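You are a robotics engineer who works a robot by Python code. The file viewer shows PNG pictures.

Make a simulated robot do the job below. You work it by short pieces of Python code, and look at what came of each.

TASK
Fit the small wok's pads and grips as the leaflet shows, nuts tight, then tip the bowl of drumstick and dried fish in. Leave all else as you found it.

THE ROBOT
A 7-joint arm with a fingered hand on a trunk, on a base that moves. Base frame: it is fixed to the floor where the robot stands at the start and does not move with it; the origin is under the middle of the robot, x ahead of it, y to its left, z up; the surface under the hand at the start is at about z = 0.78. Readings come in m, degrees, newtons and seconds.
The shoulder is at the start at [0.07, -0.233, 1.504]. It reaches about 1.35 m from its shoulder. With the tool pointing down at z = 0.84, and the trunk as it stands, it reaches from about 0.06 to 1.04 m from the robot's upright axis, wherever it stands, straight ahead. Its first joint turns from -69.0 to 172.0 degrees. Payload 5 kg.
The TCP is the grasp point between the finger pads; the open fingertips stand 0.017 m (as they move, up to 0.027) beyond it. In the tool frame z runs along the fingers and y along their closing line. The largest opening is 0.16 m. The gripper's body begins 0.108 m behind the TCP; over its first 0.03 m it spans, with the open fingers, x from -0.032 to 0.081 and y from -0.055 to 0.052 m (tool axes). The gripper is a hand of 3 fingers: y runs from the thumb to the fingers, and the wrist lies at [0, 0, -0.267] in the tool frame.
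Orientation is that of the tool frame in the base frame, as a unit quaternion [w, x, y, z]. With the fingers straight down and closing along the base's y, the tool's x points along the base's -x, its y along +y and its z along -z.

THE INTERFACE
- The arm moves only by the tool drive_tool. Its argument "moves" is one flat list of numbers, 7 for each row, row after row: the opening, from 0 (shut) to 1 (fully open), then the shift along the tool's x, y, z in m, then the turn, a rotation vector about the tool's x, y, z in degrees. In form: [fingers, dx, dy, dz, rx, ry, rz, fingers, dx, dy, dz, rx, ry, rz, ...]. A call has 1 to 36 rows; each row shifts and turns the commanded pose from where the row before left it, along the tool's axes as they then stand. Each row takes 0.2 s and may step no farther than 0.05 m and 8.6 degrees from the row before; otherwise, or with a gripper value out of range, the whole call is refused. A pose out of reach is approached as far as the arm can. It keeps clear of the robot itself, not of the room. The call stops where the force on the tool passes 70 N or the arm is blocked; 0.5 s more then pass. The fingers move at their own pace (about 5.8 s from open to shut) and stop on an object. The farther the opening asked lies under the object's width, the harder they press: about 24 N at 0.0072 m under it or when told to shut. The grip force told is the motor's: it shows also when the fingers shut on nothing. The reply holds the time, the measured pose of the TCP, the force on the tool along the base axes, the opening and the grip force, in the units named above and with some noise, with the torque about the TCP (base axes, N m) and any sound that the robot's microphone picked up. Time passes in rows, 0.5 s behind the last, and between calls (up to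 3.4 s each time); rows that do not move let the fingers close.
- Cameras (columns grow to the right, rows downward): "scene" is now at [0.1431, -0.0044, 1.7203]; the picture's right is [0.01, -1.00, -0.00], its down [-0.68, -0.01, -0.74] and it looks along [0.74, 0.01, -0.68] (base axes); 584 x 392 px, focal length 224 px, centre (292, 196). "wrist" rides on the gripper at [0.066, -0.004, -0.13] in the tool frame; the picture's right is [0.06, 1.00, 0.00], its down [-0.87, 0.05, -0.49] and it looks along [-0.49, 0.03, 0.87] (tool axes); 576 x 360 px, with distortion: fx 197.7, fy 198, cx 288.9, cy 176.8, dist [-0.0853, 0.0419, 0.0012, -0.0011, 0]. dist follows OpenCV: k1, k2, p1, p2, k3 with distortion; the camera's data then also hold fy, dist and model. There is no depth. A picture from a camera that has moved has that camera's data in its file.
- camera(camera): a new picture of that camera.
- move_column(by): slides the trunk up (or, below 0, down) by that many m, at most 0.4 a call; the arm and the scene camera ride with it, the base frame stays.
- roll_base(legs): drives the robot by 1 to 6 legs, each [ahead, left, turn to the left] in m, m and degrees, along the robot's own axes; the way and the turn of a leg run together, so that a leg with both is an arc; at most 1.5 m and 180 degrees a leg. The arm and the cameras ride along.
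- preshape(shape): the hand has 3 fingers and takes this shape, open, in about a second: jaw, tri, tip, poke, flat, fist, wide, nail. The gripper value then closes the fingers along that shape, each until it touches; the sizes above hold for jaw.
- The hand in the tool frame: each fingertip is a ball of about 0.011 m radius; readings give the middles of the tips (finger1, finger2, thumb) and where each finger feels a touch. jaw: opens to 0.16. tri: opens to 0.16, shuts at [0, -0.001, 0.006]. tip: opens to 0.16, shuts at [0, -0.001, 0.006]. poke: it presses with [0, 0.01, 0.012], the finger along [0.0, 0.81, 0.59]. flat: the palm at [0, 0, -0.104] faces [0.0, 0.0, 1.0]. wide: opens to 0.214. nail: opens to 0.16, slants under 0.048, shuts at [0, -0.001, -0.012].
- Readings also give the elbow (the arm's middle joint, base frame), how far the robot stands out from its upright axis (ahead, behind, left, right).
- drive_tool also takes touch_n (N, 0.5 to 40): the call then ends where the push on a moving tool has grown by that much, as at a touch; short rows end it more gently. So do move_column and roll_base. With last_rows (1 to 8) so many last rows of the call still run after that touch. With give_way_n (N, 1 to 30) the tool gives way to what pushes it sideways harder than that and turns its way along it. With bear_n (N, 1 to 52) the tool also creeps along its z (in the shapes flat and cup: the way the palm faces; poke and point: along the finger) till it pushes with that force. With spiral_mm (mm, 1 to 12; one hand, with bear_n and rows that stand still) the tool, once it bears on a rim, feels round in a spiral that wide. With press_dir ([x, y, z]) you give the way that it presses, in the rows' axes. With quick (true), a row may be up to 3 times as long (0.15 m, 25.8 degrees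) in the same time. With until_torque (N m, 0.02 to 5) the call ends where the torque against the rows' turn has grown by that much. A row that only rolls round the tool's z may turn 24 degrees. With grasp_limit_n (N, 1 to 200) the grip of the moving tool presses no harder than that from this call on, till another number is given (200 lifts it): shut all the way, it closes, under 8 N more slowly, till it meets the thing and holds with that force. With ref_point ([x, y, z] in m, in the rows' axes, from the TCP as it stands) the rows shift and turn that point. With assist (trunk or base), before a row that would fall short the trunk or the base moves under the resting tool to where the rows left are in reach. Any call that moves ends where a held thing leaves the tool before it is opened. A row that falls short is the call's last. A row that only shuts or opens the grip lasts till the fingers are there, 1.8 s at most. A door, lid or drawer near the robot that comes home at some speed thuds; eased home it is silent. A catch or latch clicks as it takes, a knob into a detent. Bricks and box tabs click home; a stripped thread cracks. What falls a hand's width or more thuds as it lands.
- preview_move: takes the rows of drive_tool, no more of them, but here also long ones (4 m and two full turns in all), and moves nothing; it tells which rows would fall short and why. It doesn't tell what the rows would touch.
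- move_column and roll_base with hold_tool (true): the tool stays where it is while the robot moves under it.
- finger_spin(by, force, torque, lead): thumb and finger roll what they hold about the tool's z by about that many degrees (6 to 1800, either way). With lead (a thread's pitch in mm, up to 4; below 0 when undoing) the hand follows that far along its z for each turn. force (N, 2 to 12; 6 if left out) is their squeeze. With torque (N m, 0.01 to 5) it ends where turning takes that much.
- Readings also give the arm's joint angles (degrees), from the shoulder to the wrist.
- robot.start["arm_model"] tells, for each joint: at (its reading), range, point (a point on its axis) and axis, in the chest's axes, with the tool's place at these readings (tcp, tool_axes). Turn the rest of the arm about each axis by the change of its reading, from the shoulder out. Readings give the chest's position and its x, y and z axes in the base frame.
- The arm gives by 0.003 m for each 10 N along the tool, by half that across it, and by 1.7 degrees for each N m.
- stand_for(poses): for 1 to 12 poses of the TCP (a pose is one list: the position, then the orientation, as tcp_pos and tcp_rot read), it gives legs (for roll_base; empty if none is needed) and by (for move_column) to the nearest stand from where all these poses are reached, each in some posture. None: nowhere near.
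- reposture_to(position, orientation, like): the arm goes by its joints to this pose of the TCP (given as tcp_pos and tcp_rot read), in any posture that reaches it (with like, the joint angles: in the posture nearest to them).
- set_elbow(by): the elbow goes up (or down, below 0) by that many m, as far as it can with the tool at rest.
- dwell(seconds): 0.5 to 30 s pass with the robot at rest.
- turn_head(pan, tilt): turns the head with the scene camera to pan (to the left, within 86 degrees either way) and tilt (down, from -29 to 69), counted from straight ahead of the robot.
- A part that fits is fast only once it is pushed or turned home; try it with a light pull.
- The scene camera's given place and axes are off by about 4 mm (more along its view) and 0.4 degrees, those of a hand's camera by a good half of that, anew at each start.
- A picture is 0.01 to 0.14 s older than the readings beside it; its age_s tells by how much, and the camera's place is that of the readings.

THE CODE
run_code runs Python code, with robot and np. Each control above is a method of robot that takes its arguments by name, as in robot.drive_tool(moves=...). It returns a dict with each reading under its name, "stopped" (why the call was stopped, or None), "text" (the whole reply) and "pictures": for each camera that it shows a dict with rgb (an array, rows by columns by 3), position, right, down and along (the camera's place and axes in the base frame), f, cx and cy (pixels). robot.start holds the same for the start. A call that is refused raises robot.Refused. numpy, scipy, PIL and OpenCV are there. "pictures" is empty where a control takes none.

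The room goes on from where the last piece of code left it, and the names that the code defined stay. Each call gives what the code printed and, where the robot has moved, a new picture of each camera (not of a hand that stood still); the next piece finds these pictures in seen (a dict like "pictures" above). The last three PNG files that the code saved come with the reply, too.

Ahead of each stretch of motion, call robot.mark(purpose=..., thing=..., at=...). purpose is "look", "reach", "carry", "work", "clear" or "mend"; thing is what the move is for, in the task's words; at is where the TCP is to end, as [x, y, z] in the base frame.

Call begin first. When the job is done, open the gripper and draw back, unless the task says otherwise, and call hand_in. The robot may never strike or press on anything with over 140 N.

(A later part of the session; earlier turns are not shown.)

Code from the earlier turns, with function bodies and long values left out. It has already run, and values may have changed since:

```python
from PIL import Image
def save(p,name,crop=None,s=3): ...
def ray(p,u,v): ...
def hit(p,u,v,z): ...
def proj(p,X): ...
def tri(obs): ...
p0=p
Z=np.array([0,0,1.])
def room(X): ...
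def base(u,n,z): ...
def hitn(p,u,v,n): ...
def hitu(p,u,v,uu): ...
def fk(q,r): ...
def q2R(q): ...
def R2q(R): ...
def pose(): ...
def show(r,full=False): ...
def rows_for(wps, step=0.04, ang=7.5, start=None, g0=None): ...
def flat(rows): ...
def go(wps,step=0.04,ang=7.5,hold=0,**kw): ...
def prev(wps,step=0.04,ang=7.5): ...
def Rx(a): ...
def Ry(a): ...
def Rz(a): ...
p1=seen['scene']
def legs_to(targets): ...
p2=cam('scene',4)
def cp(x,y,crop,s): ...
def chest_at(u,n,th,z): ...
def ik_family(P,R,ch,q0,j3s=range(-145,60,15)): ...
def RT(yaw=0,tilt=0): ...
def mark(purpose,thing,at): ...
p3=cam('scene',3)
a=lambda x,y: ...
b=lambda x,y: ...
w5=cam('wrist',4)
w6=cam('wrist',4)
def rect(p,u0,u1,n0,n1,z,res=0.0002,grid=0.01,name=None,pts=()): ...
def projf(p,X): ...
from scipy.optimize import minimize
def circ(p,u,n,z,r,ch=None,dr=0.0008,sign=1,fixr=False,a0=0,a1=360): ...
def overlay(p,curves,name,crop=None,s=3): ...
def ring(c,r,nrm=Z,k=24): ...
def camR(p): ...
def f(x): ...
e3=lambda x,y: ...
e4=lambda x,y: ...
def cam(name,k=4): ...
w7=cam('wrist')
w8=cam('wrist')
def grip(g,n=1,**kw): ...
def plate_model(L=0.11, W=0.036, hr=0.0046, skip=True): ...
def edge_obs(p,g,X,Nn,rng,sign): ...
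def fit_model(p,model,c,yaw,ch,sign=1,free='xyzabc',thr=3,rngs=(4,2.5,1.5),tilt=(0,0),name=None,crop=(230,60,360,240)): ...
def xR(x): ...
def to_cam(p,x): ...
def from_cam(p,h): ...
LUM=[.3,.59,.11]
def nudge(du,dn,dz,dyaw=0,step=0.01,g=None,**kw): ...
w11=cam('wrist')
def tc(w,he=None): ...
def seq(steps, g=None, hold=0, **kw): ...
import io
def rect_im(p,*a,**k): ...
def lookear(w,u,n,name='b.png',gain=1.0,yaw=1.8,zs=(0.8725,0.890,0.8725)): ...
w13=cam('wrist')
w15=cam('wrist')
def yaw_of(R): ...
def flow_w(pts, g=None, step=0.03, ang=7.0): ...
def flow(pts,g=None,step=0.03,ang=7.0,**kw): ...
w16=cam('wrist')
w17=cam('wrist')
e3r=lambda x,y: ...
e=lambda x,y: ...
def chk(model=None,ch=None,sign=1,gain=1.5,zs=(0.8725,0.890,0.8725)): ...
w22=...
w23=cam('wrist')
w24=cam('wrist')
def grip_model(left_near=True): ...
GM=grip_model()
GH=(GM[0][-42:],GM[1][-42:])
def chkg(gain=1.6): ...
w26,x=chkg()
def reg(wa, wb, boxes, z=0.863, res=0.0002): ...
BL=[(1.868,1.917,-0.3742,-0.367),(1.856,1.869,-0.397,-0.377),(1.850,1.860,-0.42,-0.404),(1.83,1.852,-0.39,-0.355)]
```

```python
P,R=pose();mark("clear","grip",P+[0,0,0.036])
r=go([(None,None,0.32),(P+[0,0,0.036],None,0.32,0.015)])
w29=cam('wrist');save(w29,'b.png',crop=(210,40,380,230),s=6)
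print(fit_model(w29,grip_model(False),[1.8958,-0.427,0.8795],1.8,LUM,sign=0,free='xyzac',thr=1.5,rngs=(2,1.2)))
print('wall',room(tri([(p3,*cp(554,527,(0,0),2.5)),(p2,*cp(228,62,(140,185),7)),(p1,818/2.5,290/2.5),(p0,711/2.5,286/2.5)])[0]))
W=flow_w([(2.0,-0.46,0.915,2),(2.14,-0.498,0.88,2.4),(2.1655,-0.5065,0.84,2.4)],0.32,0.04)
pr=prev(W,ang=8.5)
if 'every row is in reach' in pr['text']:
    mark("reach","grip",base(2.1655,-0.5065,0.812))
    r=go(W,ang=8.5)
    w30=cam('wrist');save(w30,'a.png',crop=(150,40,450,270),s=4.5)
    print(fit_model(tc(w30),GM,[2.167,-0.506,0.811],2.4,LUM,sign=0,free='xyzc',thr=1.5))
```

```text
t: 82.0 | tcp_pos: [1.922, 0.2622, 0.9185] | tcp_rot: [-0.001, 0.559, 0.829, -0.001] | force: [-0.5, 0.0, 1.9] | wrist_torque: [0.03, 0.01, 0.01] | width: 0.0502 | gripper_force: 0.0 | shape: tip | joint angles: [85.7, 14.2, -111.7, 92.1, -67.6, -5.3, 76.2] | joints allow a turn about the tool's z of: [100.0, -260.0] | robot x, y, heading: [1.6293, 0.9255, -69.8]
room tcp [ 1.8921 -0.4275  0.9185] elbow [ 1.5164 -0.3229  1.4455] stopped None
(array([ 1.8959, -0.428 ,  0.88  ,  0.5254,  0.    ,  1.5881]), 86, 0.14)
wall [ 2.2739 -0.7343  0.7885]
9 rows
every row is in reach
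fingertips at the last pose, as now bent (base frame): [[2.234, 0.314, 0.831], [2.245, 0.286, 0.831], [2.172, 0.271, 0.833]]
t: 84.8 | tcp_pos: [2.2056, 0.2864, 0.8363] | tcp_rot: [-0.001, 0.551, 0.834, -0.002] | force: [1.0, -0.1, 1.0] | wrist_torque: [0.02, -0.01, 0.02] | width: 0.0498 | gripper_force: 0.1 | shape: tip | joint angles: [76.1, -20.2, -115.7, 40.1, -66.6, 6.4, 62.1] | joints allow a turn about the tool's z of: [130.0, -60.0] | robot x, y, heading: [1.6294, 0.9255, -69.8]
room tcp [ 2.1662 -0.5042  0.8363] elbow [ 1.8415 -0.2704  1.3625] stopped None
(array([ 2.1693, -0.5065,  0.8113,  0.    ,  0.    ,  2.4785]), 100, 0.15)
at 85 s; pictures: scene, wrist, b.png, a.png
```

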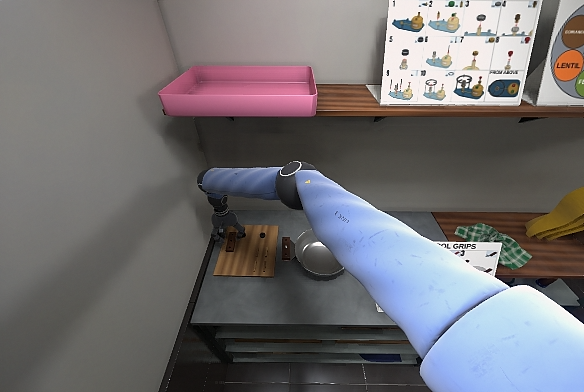

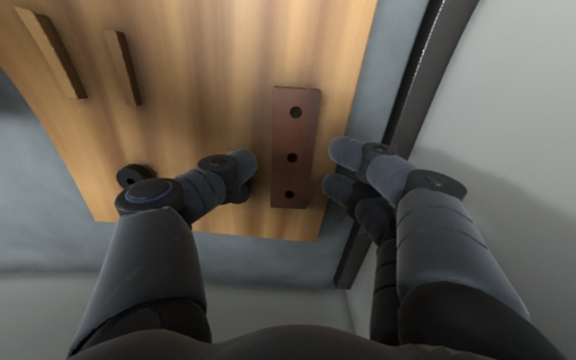

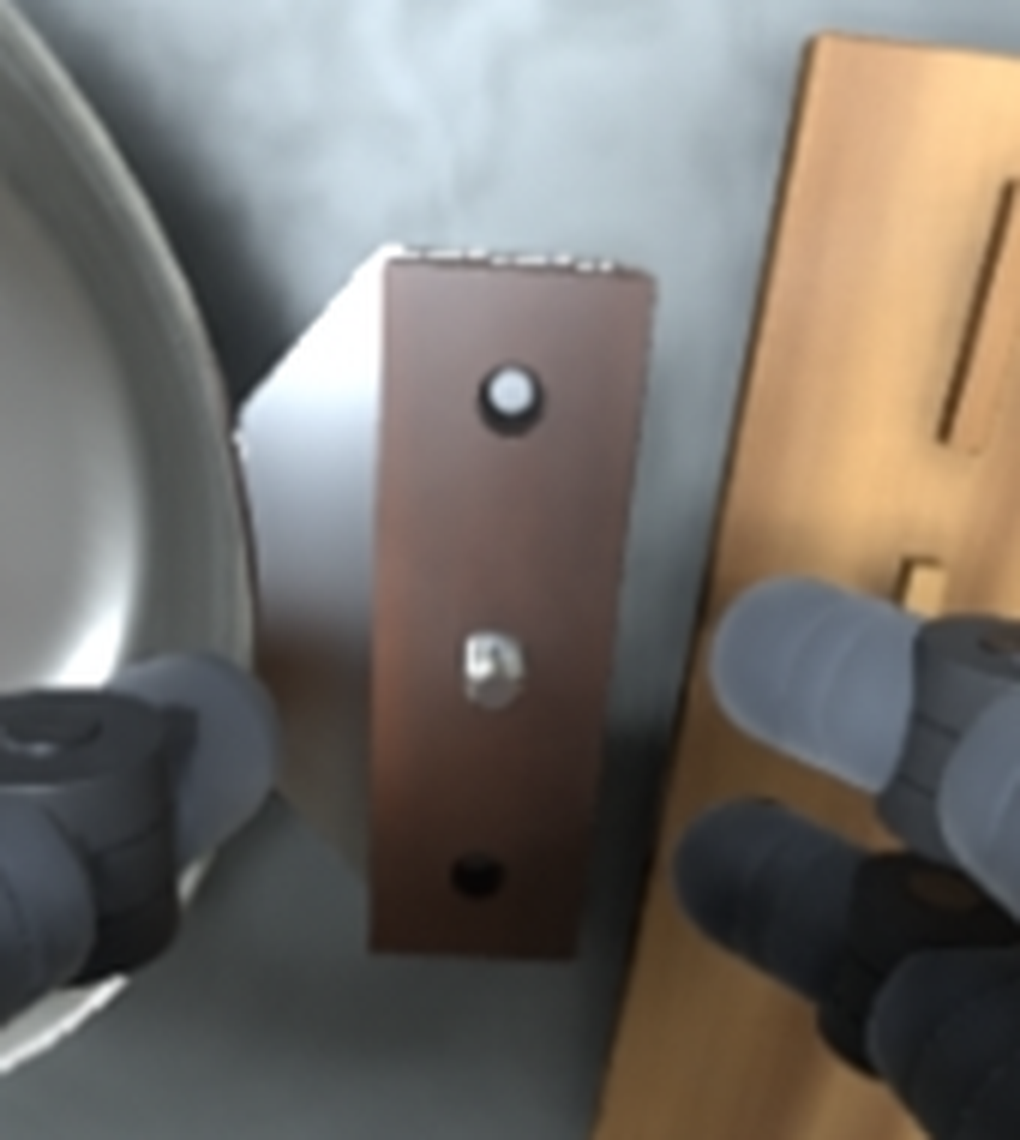

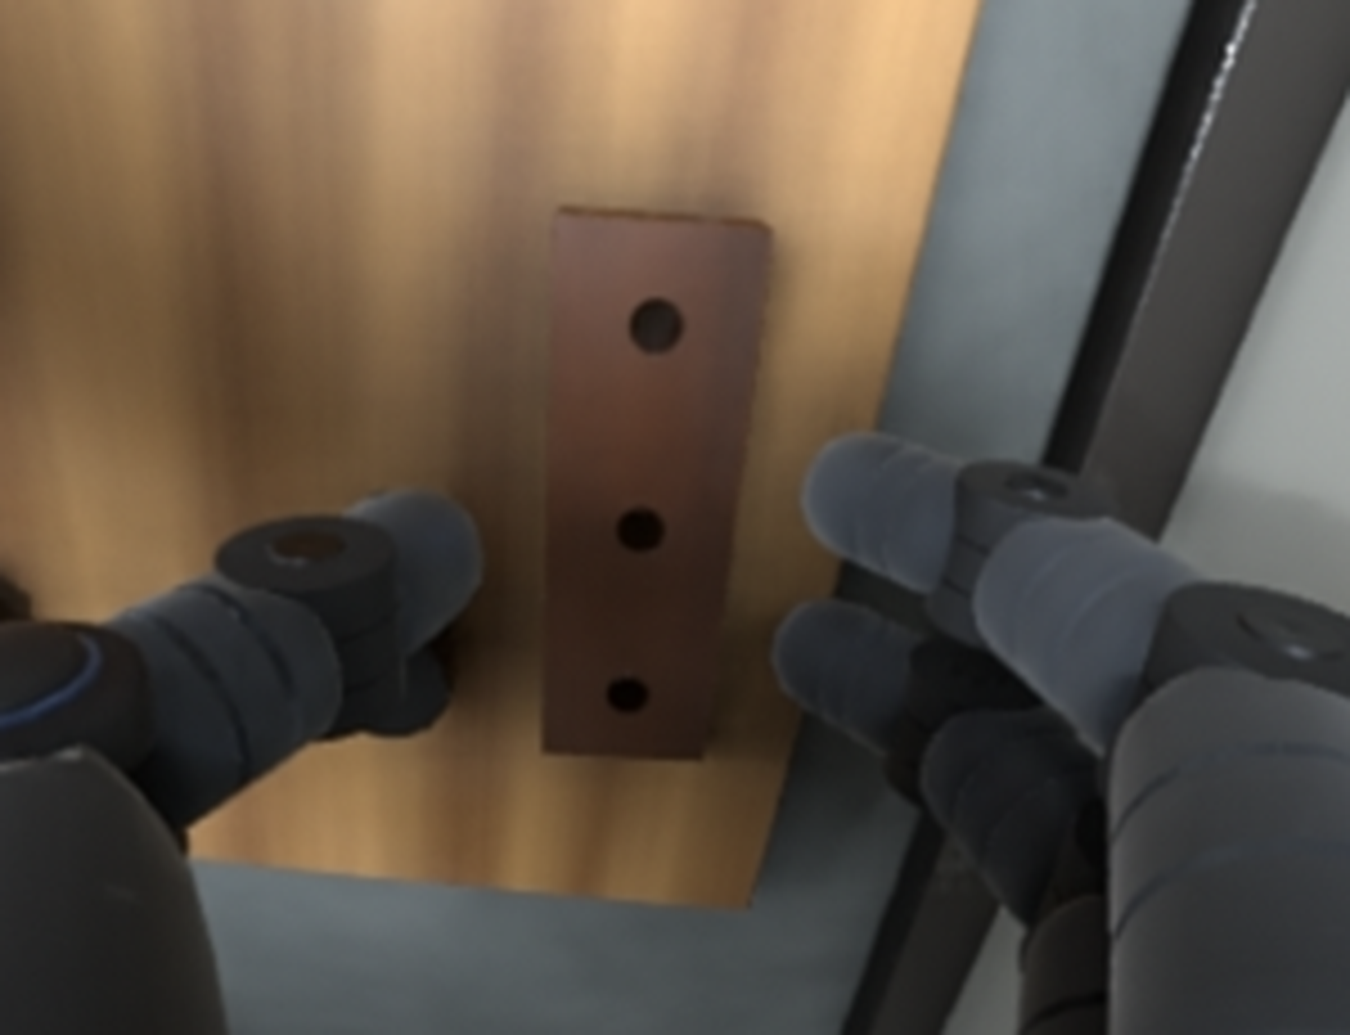

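```python
W=[(base(2.167,-0.506,0.812),RT(2.4),0.32,0.005)]
pr=prev(W)
assert 'every row is in reach' in pr['text']
r=go(W,touch_n=4)
r=grip(0.0,2,grasp_limit_n=10)
w31=cam('wrist');c=room(w31['P'])
x=fit_model(w31,GH,[c[0]+0.003,c[1],0.811],2.6,LUM,sign=1,free='xyzc',thr=1.0)[0]
x31=fit_model(w31,GM,x[:3],x[5],LUM,sign=0,free='xyzc',thr=1.5,rngs=(1.5,1.2));print(x,x31);H=to_cam(w31,x31[0])
if len(r.get('touch',[]))==3:
    mark("carry","grip",base(1.57,-0.438,0.88))
    P,R=pose();c=room(P)
    r=go([(P+[0,0,0.016],None,None,0.008)])
    r=flow([(c[0]-0.025,c[1]+0.003,0.885,2.3),(2.0,-0.49,0.935,2.2),(1.76,-0.47,0.935,2),(1.615,-0.458,0.918,1.8)],step=0.035)
    w32=cam('wrist');x=from_cam(w32,H);print(x)
    print(fit_model(w32,GH,x[:3],x[5],LUM,sign=1,free='xyzc',thr=1.5,rngs=(2,1.5)))
    x32=fit_model(w32,GM,x[:3],x[5],LUM,sign=0,free='xyzc',thr=1.5,rngs=(1.5,1.2),name='c.png');print(x32)
    lookear(w32,1.572,-0.4375,zs=(0.872,0.890,0.872))
```

```text
5 rows
every row is in reach
fingertips at the last pose, as now bent (base frame): [[2.236, 0.312, 0.806], [2.247, 0.284, 0.806], [2.173, 0.27, 0.808]]
t: 86.3 | tcp_pos: [2.2085, 0.2854, 0.8104] | tcp_rot: [-0.001, 0.551, 0.835, 0.001] | force: [0.2, -0.3, -0.3] | wrist_torque: [-0.04, 0.0, 0.01] | width: 0.0498 | gripper_force: 0.0 | shape: tip | joint angles: [73.8, -21.7, -117.0, 35.4, -65.3, 7.4, 59.7] | joints allow a turn about the tool's z of: [140.0, -20.0] | robot x, y, heading: [1.6293, 0.9255, -69.8]
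room tcp [ 2.1686 -0.5061  0.8104] elbow [ 1.8587 -0.2558  1.3469] stopped None
t: 87.8 | tcp_pos: [2.2085, 0.2852, 0.8104] | tcp_rot: [0.0, 0.551, 0.835, 0.001] | force: [0.7, -0.1, 0.5] | mean force: [0.11, 0.03, -0.03] | wrist_torque: [0.0, -0.01, 0.0] | width: 0.0311 | gripper_force: 9.4 | shape: tip | touch: [[0.0153, 0.0181, 0.0061], [-0.0147, 0.0169, 0.0059], [0.0003, -0.0191, 0.0048]] | joint angles: [73.8, -21.7, -117.0, 35.5, -65.2, 7.4, 59.8] | joints allow a turn about the tool's z of: [140.0, -20.0] | robot x, y, heading: [1.6293, 0.9255, -69.8]
room tcp [ 2.1685 -0.5063  0.8104] elbow [ 1.8587 -0.2558  1.3469] stopped None
[[0.0149, 0.0257, 0.0062], [-0.0155, 0.0259, 0.006], [-0.0001, -0.0274, 0.0048]]
[ 2.1694 -0.5062  0.8107  0.      0.      2.2068] (array([ 2.1695, -0.5059,  0.8109,  0.    ,  0.    ,  2.0068]), 99, 0.21)
t: 88.6 | tcp_pos: [2.2066, 0.2831, 0.8279] | tcp_rot: [0.0, 0.551, 0.835, 0.001] | force: [0.0, 0.2, -0.5] | wrist_torque: [0.01, 0.02, 0.03] | width: 0.031 | gripper_force: 9.8 | shape: tip | touch: [[0.0147, 0.0167, 0.0066], [-0.0151, 0.0171, 0.006], [-0.0002, -0.0188, 0.0049]] | joint angles: [76.0, -20.6, -117.6, 39.1, -65.1, 8.2, 62.2] | joints allow a turn about the tool's z of: [140.0, -40.0] | robot x, y, heading: [1.6293, 0.9255, -69.8]
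room tcp [ 2.166  -0.5076  0.8279] elbow [ 1.851  -0.2668  1.3609] stopped None
t: 93.5 | tcp_pos: [1.6725, 0.1405, 0.9173] | tcp_rot: [-0.001, 0.558, 0.83, 0.002] | force: [0.3, -0.4, -1.4] | wrist_torque: [-0.01, 0.03, -0.03] | width: 0.0311 | gripper_force: 10.3 | shape: tip | touch: [[0.0143, 0.0167, 0.0061], [-0.0147, 0.0172, 0.0049], [-0.0005, -0.019, 0.0047]] | joint angles: [89.0, 37.5, -116.6, 97.2, -63.2, -4.1, 57.2] | joints allow a turn about the tool's z of: [120.0, -240.0] | robot x, y, heading: [1.6293, 0.9255, -69.8]
room tcp [ 1.6158 -0.4541  0.9173] elbow [ 1.3023 -0.2354  1.4774] stopped None
[ 1.618  -0.4524  0.9182  0.1494  0.0174  1.0638]
(array([ 1.618 , -0.4529,  0.9175,  0.    ,  0.    ,  1.1989]), 38, 0.13)
(array([ 1.6178, -0.4526,  0.9176,  0.    ,  0.    ,  1.294 ]), 94, 0.21)
at 94 s; pictures: scene, wrist, c.png, b.png
```

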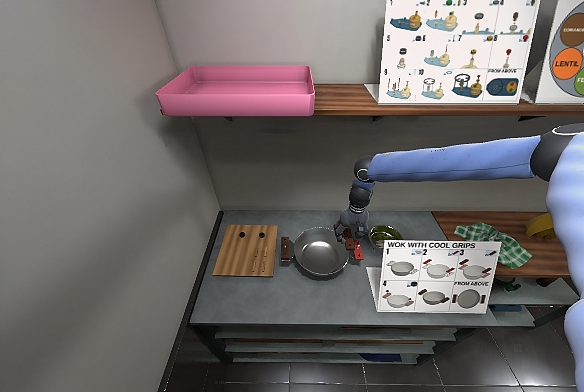

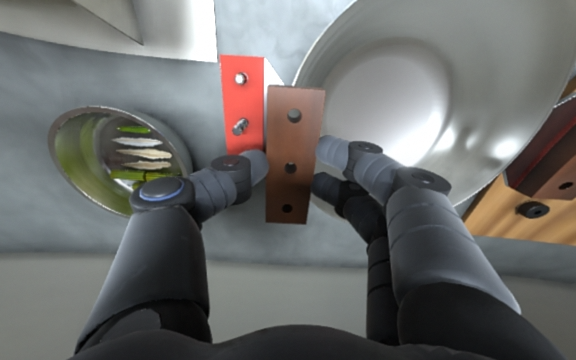

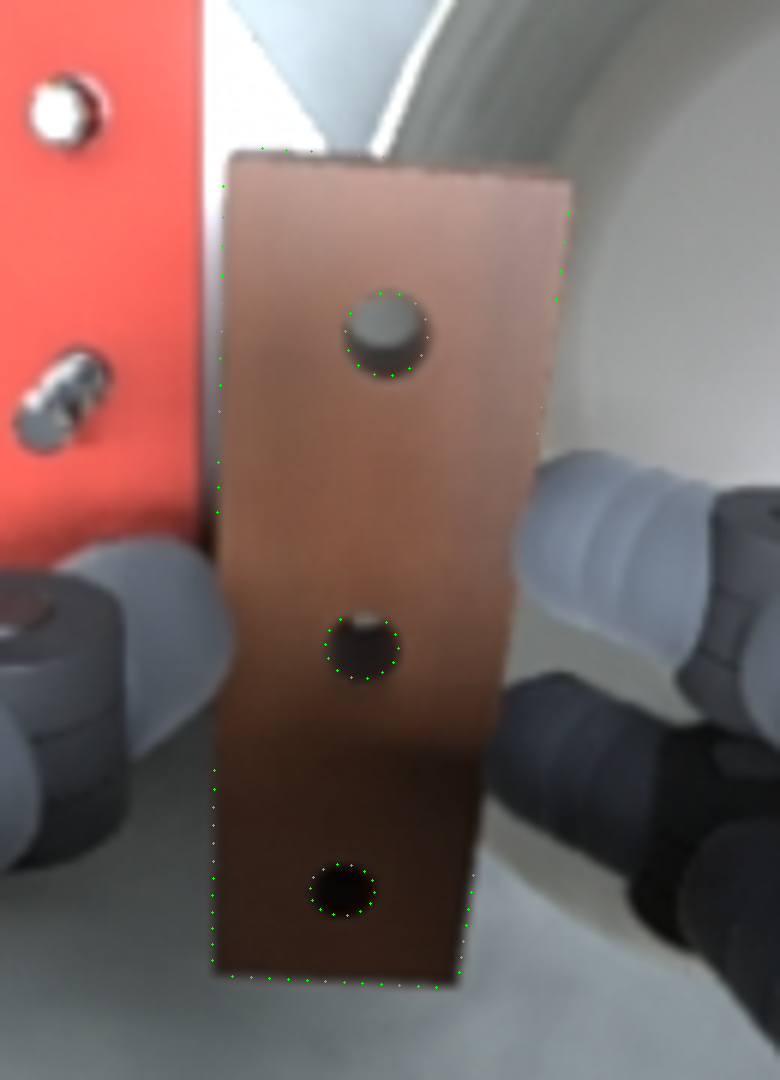

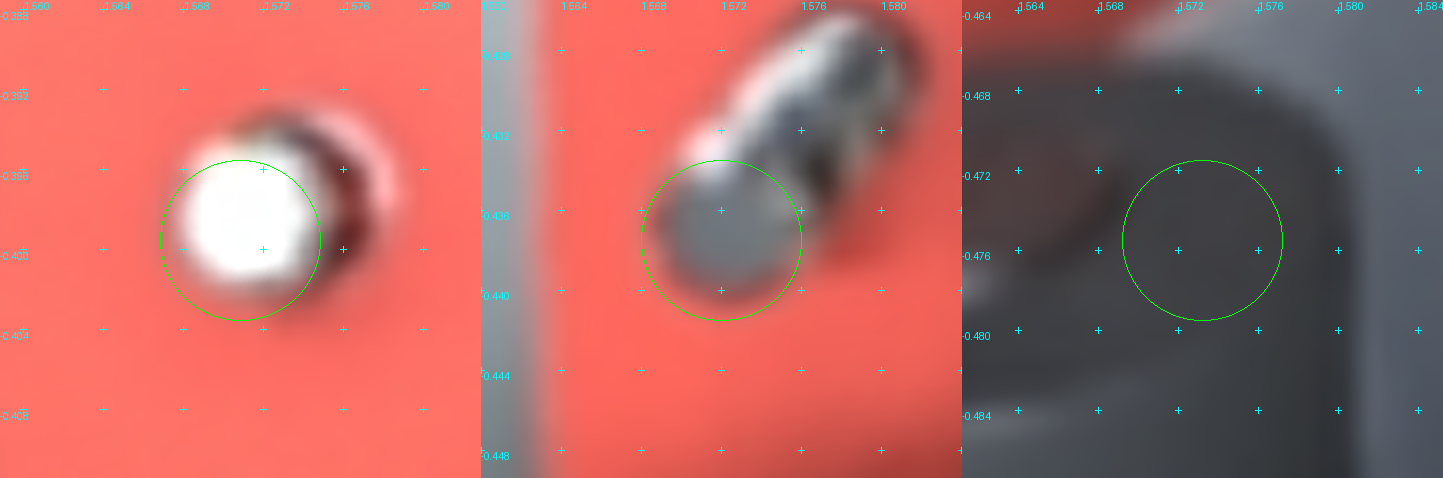

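```python
H=to_cam(w32,np.array([1.618,-0.4529,0.9175,0,0,1.2]))
r=seq([(-0.040,0.0145,-0.003,0.6,0.012),(-0.0057,0.002,-0.0065,0,0.005)])
w33,x=chkg()
BR=[(1.548,1.594,-0.3838,-0.377),(1.596,1.608,-0.402,-0.386),(1.606,1.616,-0.425,-0.408),(1.614,1.635,-0.395,-0.36)]
print(reg(w22,w33,BR,z=0.862));print(reg(w22,w33,BR[:1],z=0.863),reg(w22,w33,BR[1:],z=0.861))
Image.fromarray(np.vstack([rect_im(w,1.54,1.63,-0.415,-0.37,0.8635,res=0.00008) for w in (w22,w33)])).save('c.png')
```

```text
t: 95.1 | tcp_pos: [1.6233, 0.1397, 0.9081] | tcp_rot: [-0.001, 0.554, 0.833, 0.004] | force: [0.2, 0.0, -1.0] | wrist_torque: [0.0, 0.0, 0.0] | width: 0.0311 | gripper_force: 9.9 | shape: tip | touch: [[0.0152, 0.0171, 0.0062], [-0.0161, 0.0172, 0.0056], [0.0002, -0.0186, 0.0057]] | joint angles: [89.3, 41.7, -118.1, 98.8, -61.8, -4.7, 53.8] | joints allow a turn about the tool's z of: [120.0, -230.0] | robot x, y, heading: [1.6294, 0.9255, -69.8]
room tcp [ 1.5694 -0.4376  0.9081] elbow [ 1.2724 -0.2166  1.4783] stopped None
[ 1.5714 -0.4378  0.908   0.0296 -0.1574  1.7041]
(array([ 1.5713, -0.4378,  0.908 ,  0.    ,  0.    ,  1.6571]), 42, 0.1)
(array([ 1.5712, -0.4373,  0.909 ,  0.9849,  0.    ,  1.7414]), 90, 0.12)
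(array([0.0006, 0.0006]), np.float64(0.9732427000999451))
(array([0.0001, 0.0007]), np.float64(0.9789528846740723)) (array([0.0006, 0.0005]), np.float64(0.971794605255127))
at 95 s; pictures: scene, wrist, a.png, b.png, c.png
```

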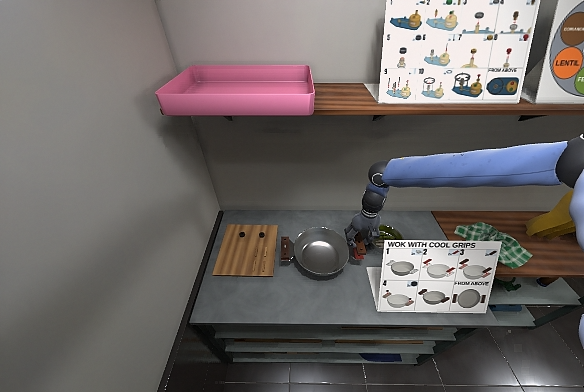

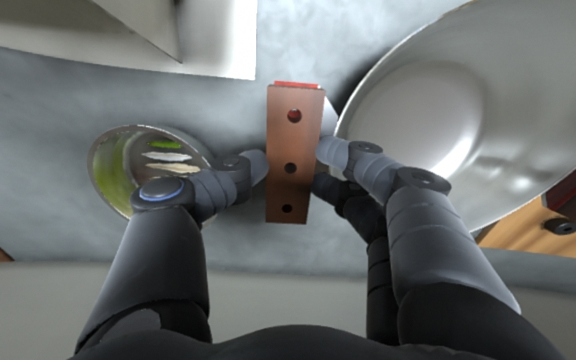

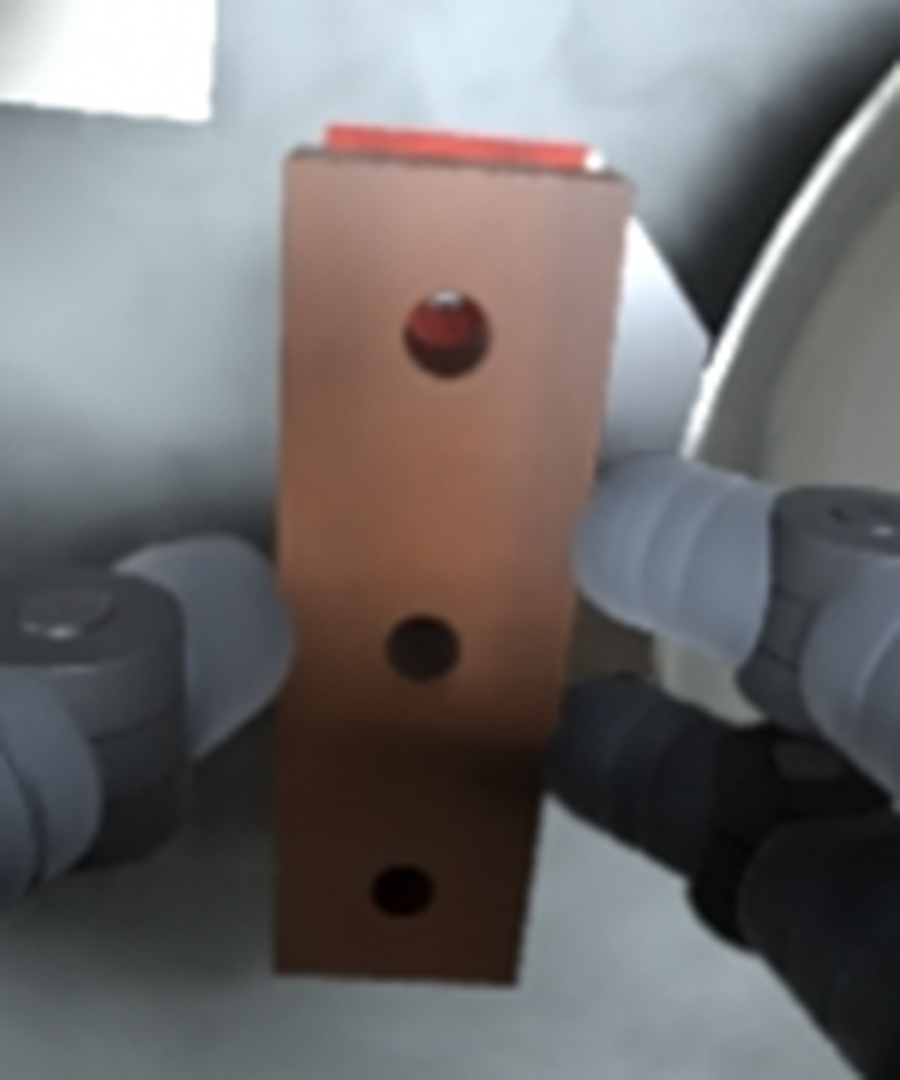

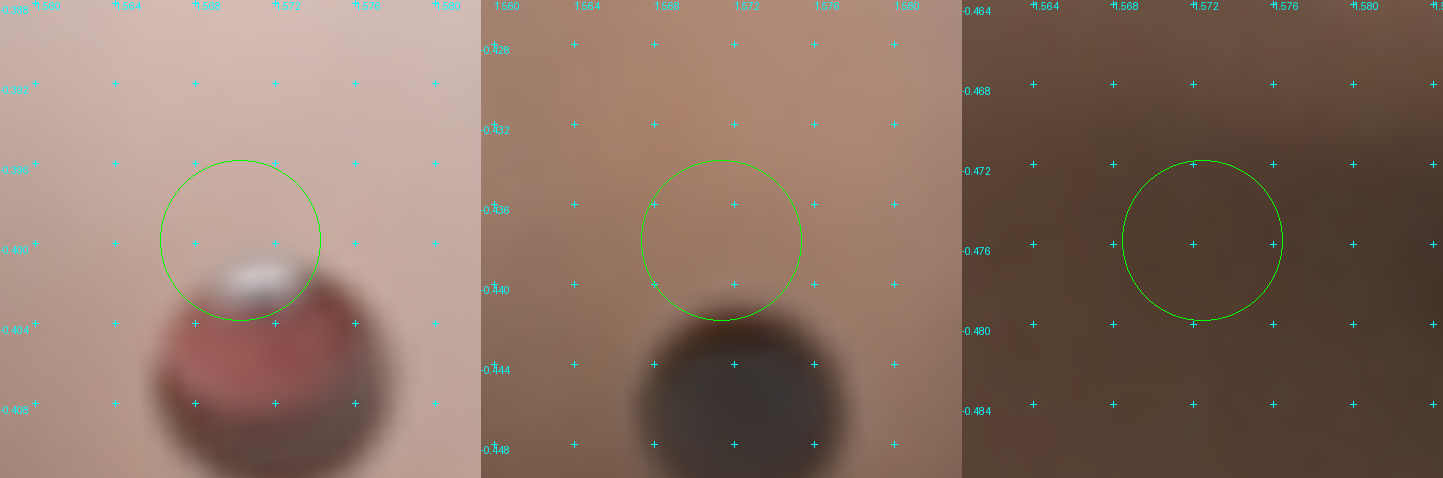

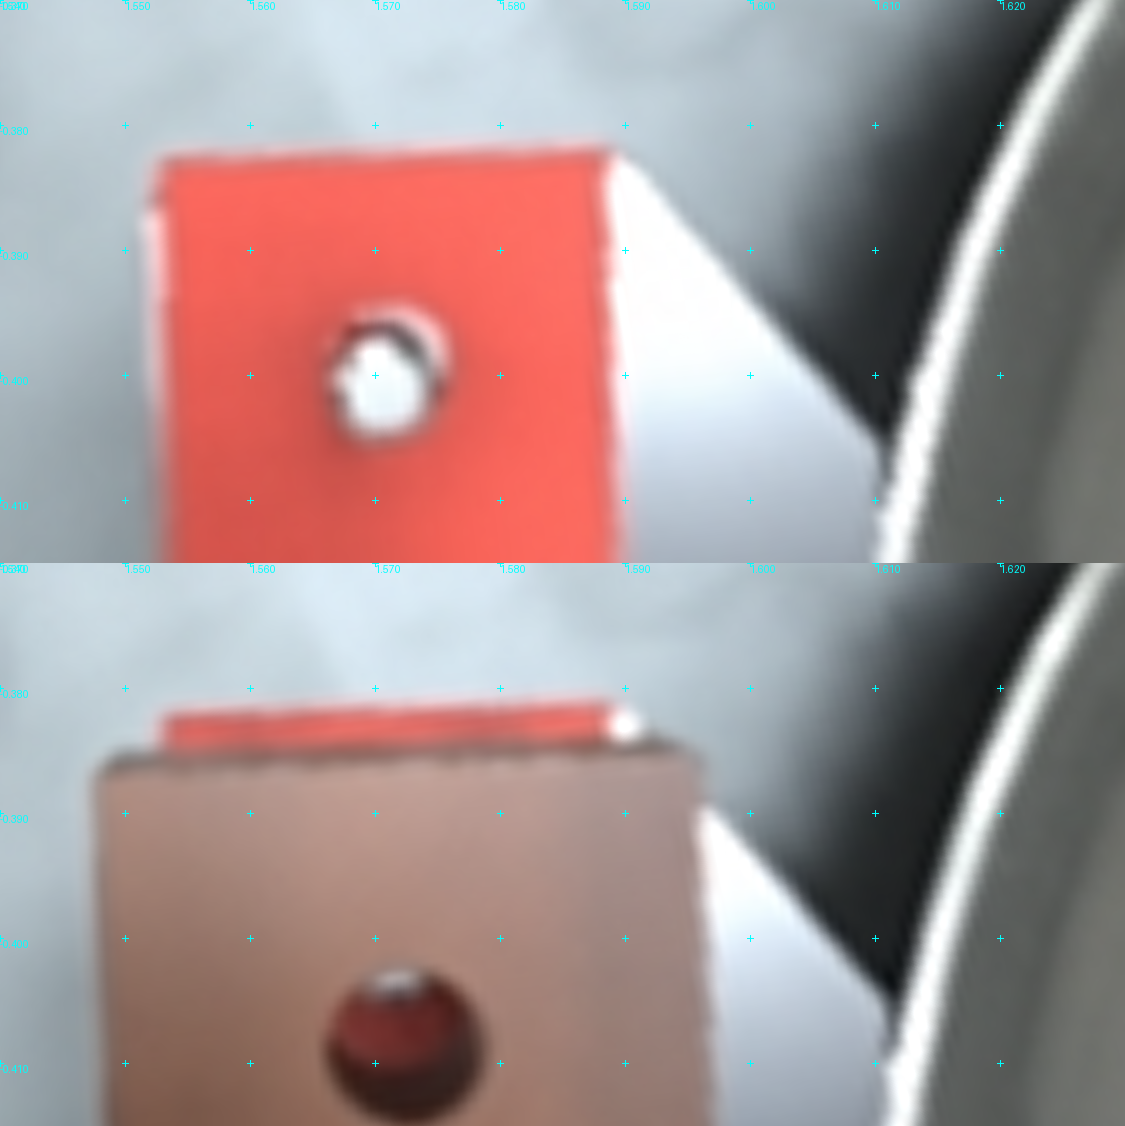

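```python
r=seq([(0.0007,0.0006,-0.001,0.1,0.002),(0,0,-0.007,0,0.0012),(0,0,-0.018,0,0.002),(0,0,-0.005,0,0.001)],touch_n=3)
w34,x=chkg()
```

```text
t: 99.9 | tcp_pos: [1.6239, 0.1401, 0.881] | tcp_rot: [-0.001, 0.554, 0.833, 0.004] | force: [-1.3, -0.7, 0.6] | wrist_torque: [0.02, 0.0, -0.01] | width: 0.0304 | gripper_force: 10.5 | shape: tip | touch: [[0.0141, 0.0166, 0.0072], [-0.0155, 0.0177, 0.0062], [-0.0004, -0.0192, 0.0059]] | joint angles: [87.0, 41.1, -118.1, 97.1, -60.3, -5.8, 52.9] | joints allow a turn about the tool's z of: [120.0, -230.0] | robot x, y, heading: [1.6293, 0.9255, -69.8] | stopped in row 21: the force on the tool changed by as much as was asked; the commanded pose now lies on the row's line, as far along as the tool got
room tcp [ 1.5701 -0.4375  0.881 ] elbow [ 1.2754 -0.2184  1.4621] stopped stopped in row 21: the force on the tool changed by as much as was asked; the commanded pose now lies on the row's line, as far along as the tool got
[ 1.572  -0.4364  0.8795  0.1623 -0.1706  1.7149]
(array([ 1.5719, -0.436 ,  0.8799,  0.    ,  0.    ,  1.6106]), 36, 0.23)
(array([ 1.5718, -0.4359,  0.8803,  0.4315,  0.    ,  1.5819]), 77, 0.1)
at 100 s; pictures: scene, wrist, a.png, b.png
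```

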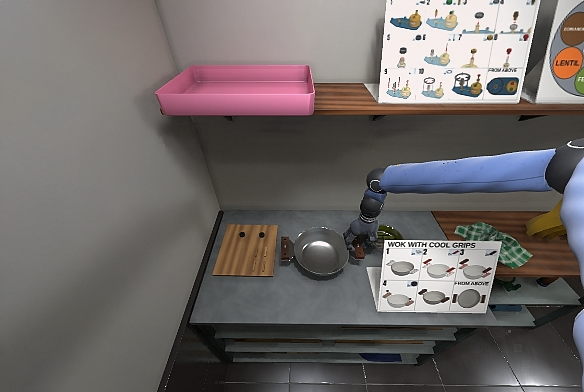

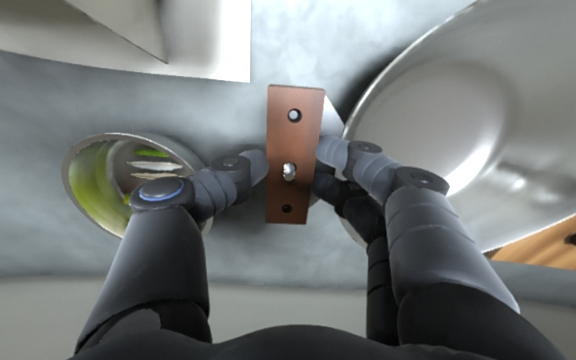

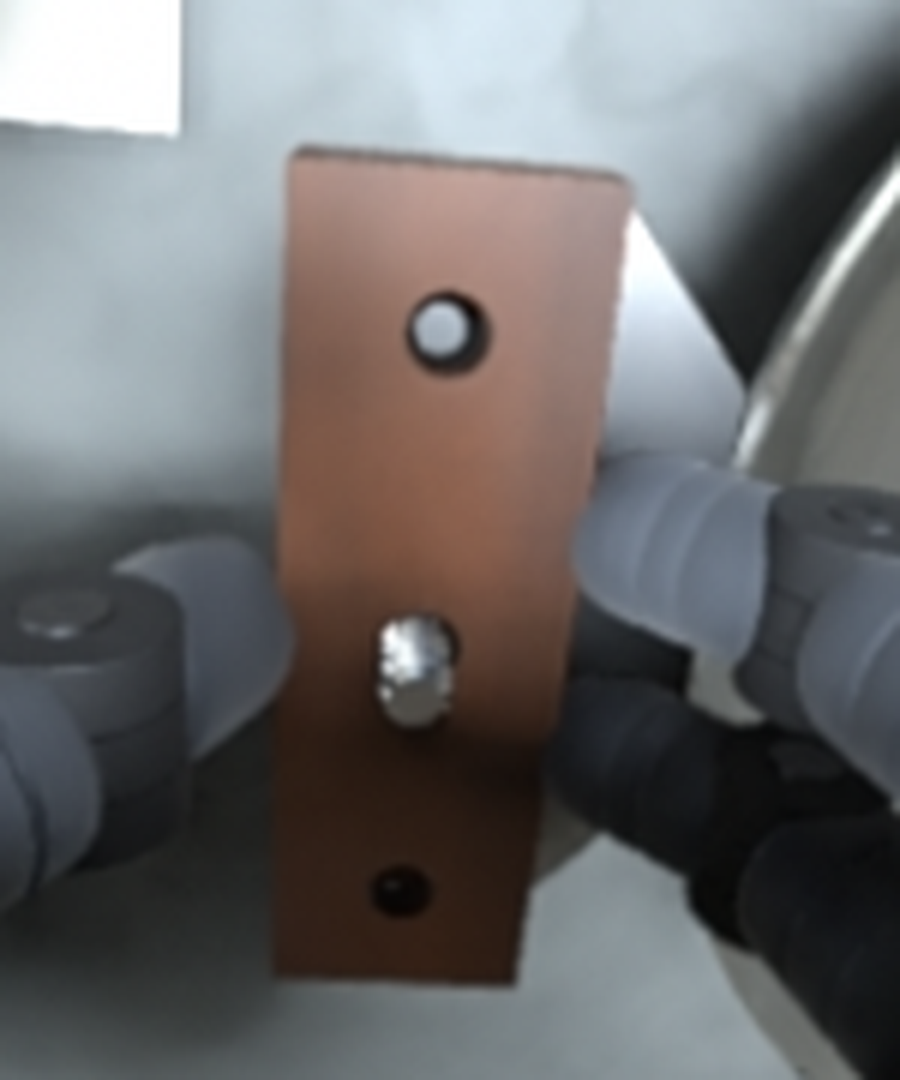

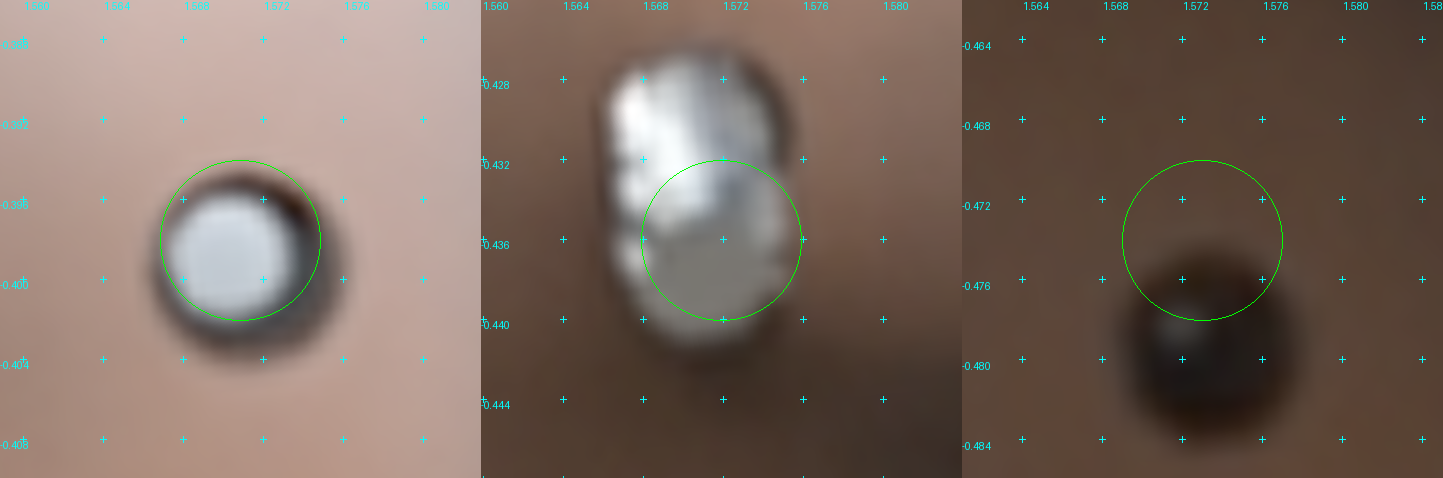

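```python
P,R=pose();mark("clear","grip",P+[0,0,0.04])
r=go([(None,None,0.30),(P+[0,0,0.04],None,0.30,0.015)])
w35=cam('wrist');save(w35,'a.png',crop=(210,40,380,230),s=5)
print(fit_model(w35,GM,[1.5715,-0.437,0.8795],1.8,LUM,sign=0,free='xyzac',thr=1.5,rngs=(2,1.2)))
def bright(w,g=1.8): q=dict(w);q['rgb']=255*np.clip(w['rgb']/255.,0,1)**(1/g);return q
def tile(items,name,half=22,s=8,g=1.8,cols=4):
    ims=[]
    for w,X,curves in items:
        u,v=projf(w,X)[0].round().astype(int);b=io.BytesIO();b.name='x.bmp'
        overlay(bright(w,g),curves,b,crop=(u-half,v-half,u+half,v+half),s=s);b.seek(0);ims.append(np.array(Image.open(b)))
    while len(ims)%cols: ims.append(ims[0]*0)
    Image.fromarray(np.vstack([np.hstack(ims[i:i+cols]) for i in range(0,len(ims),cols)])).save(name)
for nm,w in (('w5',w5),('w6',w6),('w7',w7),('w8',w8),('w16',w16),('w17',w17),('w23',w23),('w24',w24),('w30',w30)):
    print(nm,circ(w,2.0195,-0.549,0.807,0.004,fixr=True)[0],circ(w,2.12,-0.5505,0.807,0.004,fixr=True)[0])
N1=base(2.0192,-0.5487,0.808)
tile([(w,N1,[ring(N1,0.014),ring(N1-0.012*Z,0.014),ring(N1,0.004,k=8)]) for w in (w5,w6,w7,w8,w16,w17,w23,w24)],'b.png')
```

```text
t: 101.9 | tcp_pos: [1.6254, 0.142, 0.92] | tcp_rot: [-0.001, 0.554, 0.833, 0.004] | force: [0.1, 0.1, -0.4] | wrist_torque: [0.0, 0.0, -0.02] | width: 0.0469 | gripper_force: 0.2 | shape: tip | joint angles: [89.4, 42.2, -116.7, 99.8, -63.3, -4.9, 54.2] | joints allow a turn about the tool's z of: [120.0, -230.0] | robot x, y, heading: [1.6293, 0.9255, -69.8]
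room tcp [ 1.5722 -0.4362  0.92  ] elbow [ 1.2658 -0.2122  1.4796] stopped None
(array([ 1.5727, -0.437 ,  0.8803,  0.5516,  0.    ,  1.6562]), 95, 0.13)
w5 [ 2.0201 -0.5482  0.807 ] [ 2.1159 -0.5496  0.807 ]
w6 [ 2.0189 -0.5496  0.807 ] [ 2.1202 -0.5508  0.807 ]
w7 [ 2.0192 -0.5506  0.807 ] [ 2.1207 -0.5445  0.807 ]
w8 [ 2.0199 -0.552   0.807 ] [ 2.1196 -0.5486  0.807 ]
w16 [ 2.02   -0.5497  0.807 ] [ 2.122  -0.5503  0.807 ]
w17 [ 2.02   -0.5491  0.807 ] [ 2.1205 -0.5484  0.807 ]
w23 [ 2.0173 -0.5525  0.807 ] [ 2.1196 -0.5542  0.807 ]
w24 [ 2.0249 -0.5526  0.807 ] [ 2.1211 -0.5554  0.807 ]
w30 [ 2.0153 -0.5499  0.807 ] [ 2.1179 -0.5514  0.807 ]
at 102 s; pictures: scene, wrist, a.png, b.png
```

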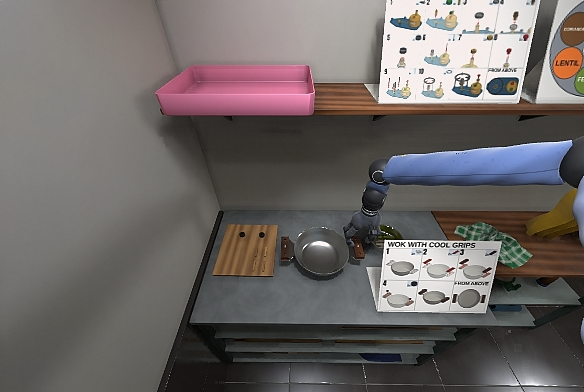

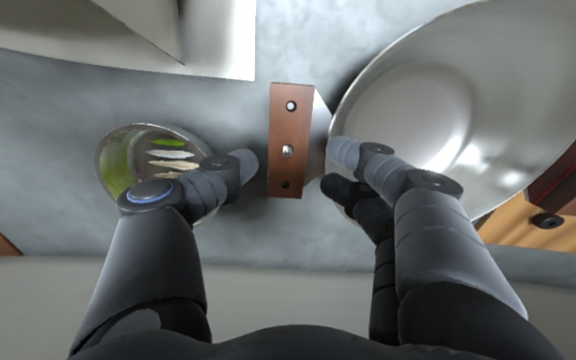

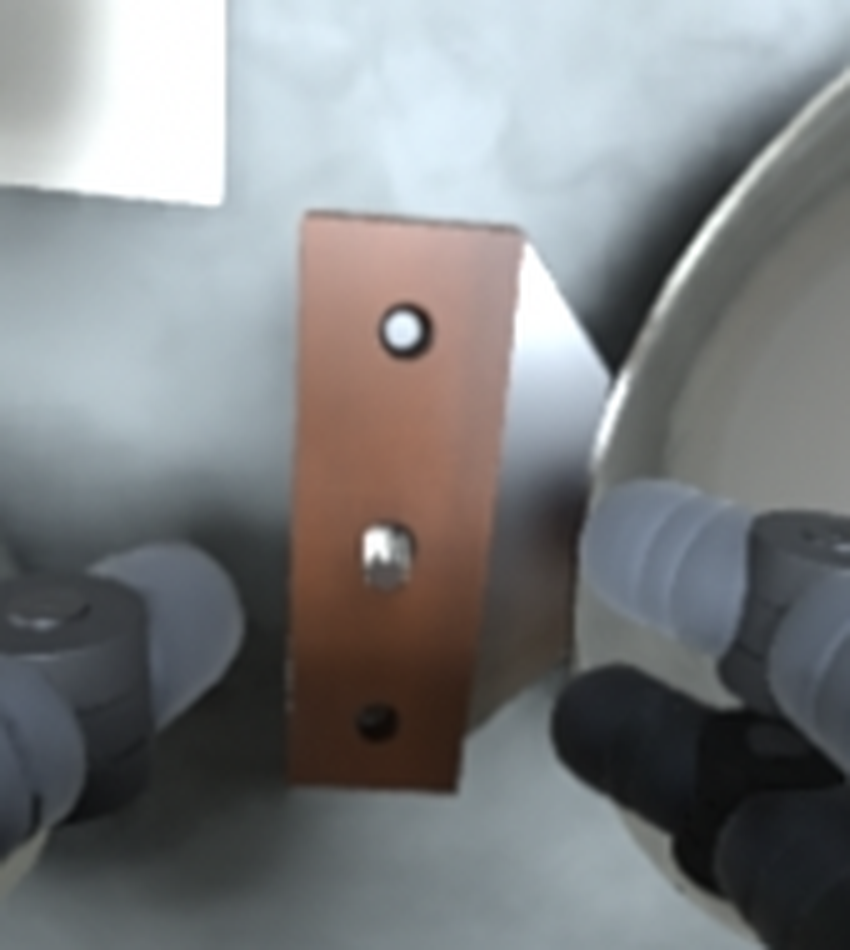

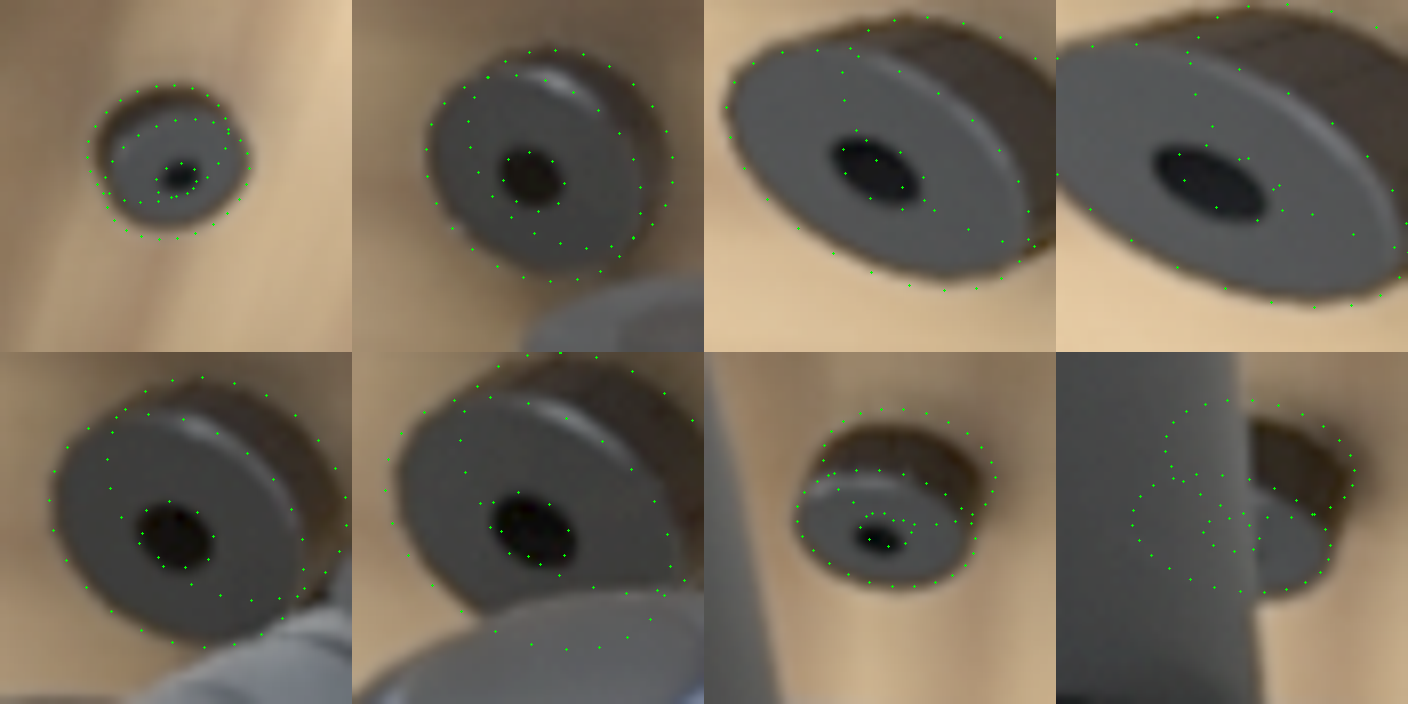

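```python
def nut_model(R=0.013,hr=0.004,h=0.012,angs=None,hole=True):
    pts=[];nr=[]
    for a in (angs if angs is not None else np.arange(0,360,10)):
        t=np.radians(a);d=np.array([np.cos(t),np.sin(t),0]);pts.append(R*d+[0,0,(-h+0.0005) if d[1]>0 else -0.0007]);nr.append(d)
    if hole:
      for t in np.linspace(0,2*np.pi,20,endpoint=False):
        d=np.array([np.cos(t),np.sin(t),0]);pts.append(hr*d);nr.append(d)
    return np.array(pts),np.array(nr)
NM=nut_model()
mark("reach","nut",base(2.015,-0.549,0.81))
r=flow([(1.72,-0.475,0.94,1),(1.92,-0.53,0.93,0),(2.003,-0.547,0.88,0),(2.015,-0.549,0.835,0)],g=0.21,step=0.04)
w36=cam('wrist');print(r['fingertips'])
print(fit_model(bright(tc(w36)),NM,[2.02,-0.549,0.809],0,LUM,sign=-1,free='xy',thr=2,name='a.png',crop=(240,115,340,205)))
print(fit_model(bright(tc(w36)),NM,[2.02,-0.549,0.809],0,LUM,sign=-1,free='xyz',thr=2))
```

```text
t: 105.7 | tcp_pos: [2.0791, 0.1898, 0.8346] | tcp_rot: [0.001, 0.571, 0.821, -0.003] | force: [-0.1, 0.1, -0.8] | wrist_torque: [-0.01, -0.03, 0.02] | width: 0.0328 | gripper_force: 0.0 | shape: tip | joint angles: [79.3, -4.8, -114.9, 55.1, -64.1, 3.8, 63.2] | joints allow a turn about the tool's z of: [130.0, -250.0] | robot x, y, heading: [1.6294, 0.9255, -69.8]
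room tcp [ 2.0139 -0.5503  0.8346] elbow [ 1.6994 -0.3153  1.3779] stopped None
[[0.0151, 0.026, 0.0071], [-0.0148, 0.0272, 0.0057], [0.0003, -0.0288, 0.0052]]
(array([ 2.0195, -0.5493,  0.809 ,  0.    ,  0.    ,  0.    ]), 44, 0.9)
(array([ 2.0189, -0.5448,  0.8196,  0.    ,  0.    ,  0.    ]), 52, 0.2)
at 106 s; pictures: scene, wrist, a.png
```

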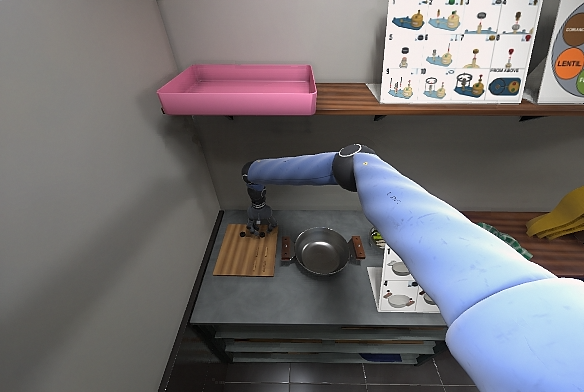

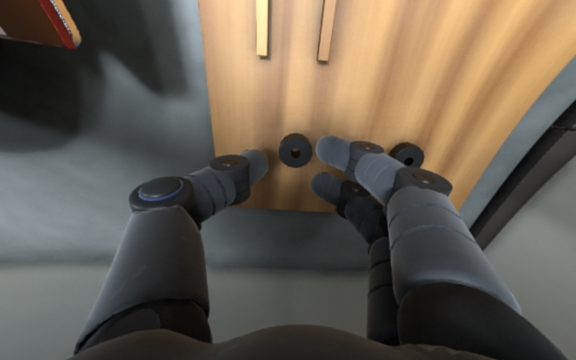

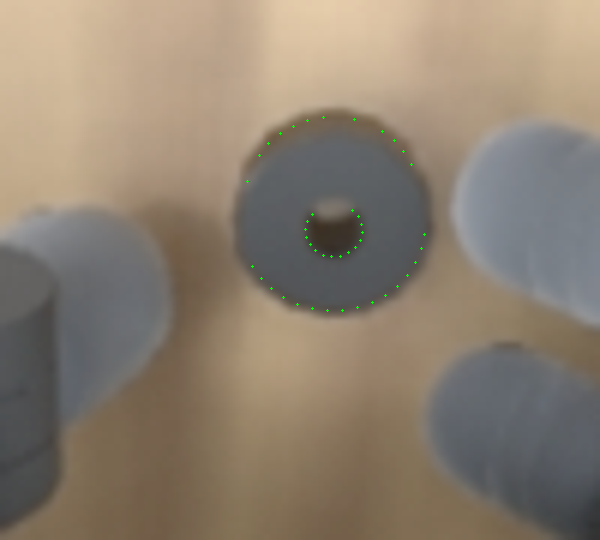

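```python
NM=nut_model(R=0.014,hr=0.0042)
r=seq([(0.0007,0.0007,-0.018,0,0.005),(0,0,-0.01,0,0.0012)],touch_n=2.5,hold=0)
w37=cam('wrist');print(r['fingertips'])
print(fit_model(bright(tc(w37)),NM,[2.02,-0.549,0.809],0,LUM,sign=-1,free='xy',thr=2,name='a.png',crop=(240,115,340,215)))
print(fit_model(bright(tc(w37)),NM,[2.02,-0.549,0.809],0,LUM,sign=-1,free='xyz',thr=2))
```

```text
t: 108.5 | tcp_pos: [2.0795, 0.1898, 0.8116] | tcp_rot: [0.001, 0.571, 0.821, -0.003] | force: [0.5, 0.0, 0.0] | wrist_torque: [0.01, -0.01, 0.0] | width: 0.0327 | gripper_force: 0.1 | shape: tip | joint angles: [77.5, -5.6, -115.4, 52.4, -63.1, 3.7, 61.9] | joints allow a turn about the tool's z of: [130.0, -250.0] | robot x, y, heading: [1.6293, 0.9255, -69.8] | stopped in row 11: the force on the tool changed by as much as was asked; the commanded pose now lies on the row's line, as far along as the tool got
room tcp [ 2.0143 -0.5505  0.8116] elbow [ 1.7086 -0.3106  1.3612] stopped stopped in row 11: the force on the tool changed by as much as was asked; the commanded pose now lies on the row's line, as far along as the tool got
[[0.0151, 0.026, 0.0071], [-0.0148, 0.0272, 0.0057], [0.0003, -0.0288, 0.0052]]
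(array([ 2.02  , -0.5493,  0.809 ,  0.    ,  0.    ,  0.    ]), 55, 0.11)
(array([ 2.02  , -0.5486,  0.8106,  0.    ,  0.    ,  0.    ]), 55, 0.1)
at 108 s; pictures: scene, wrist, a.png
```

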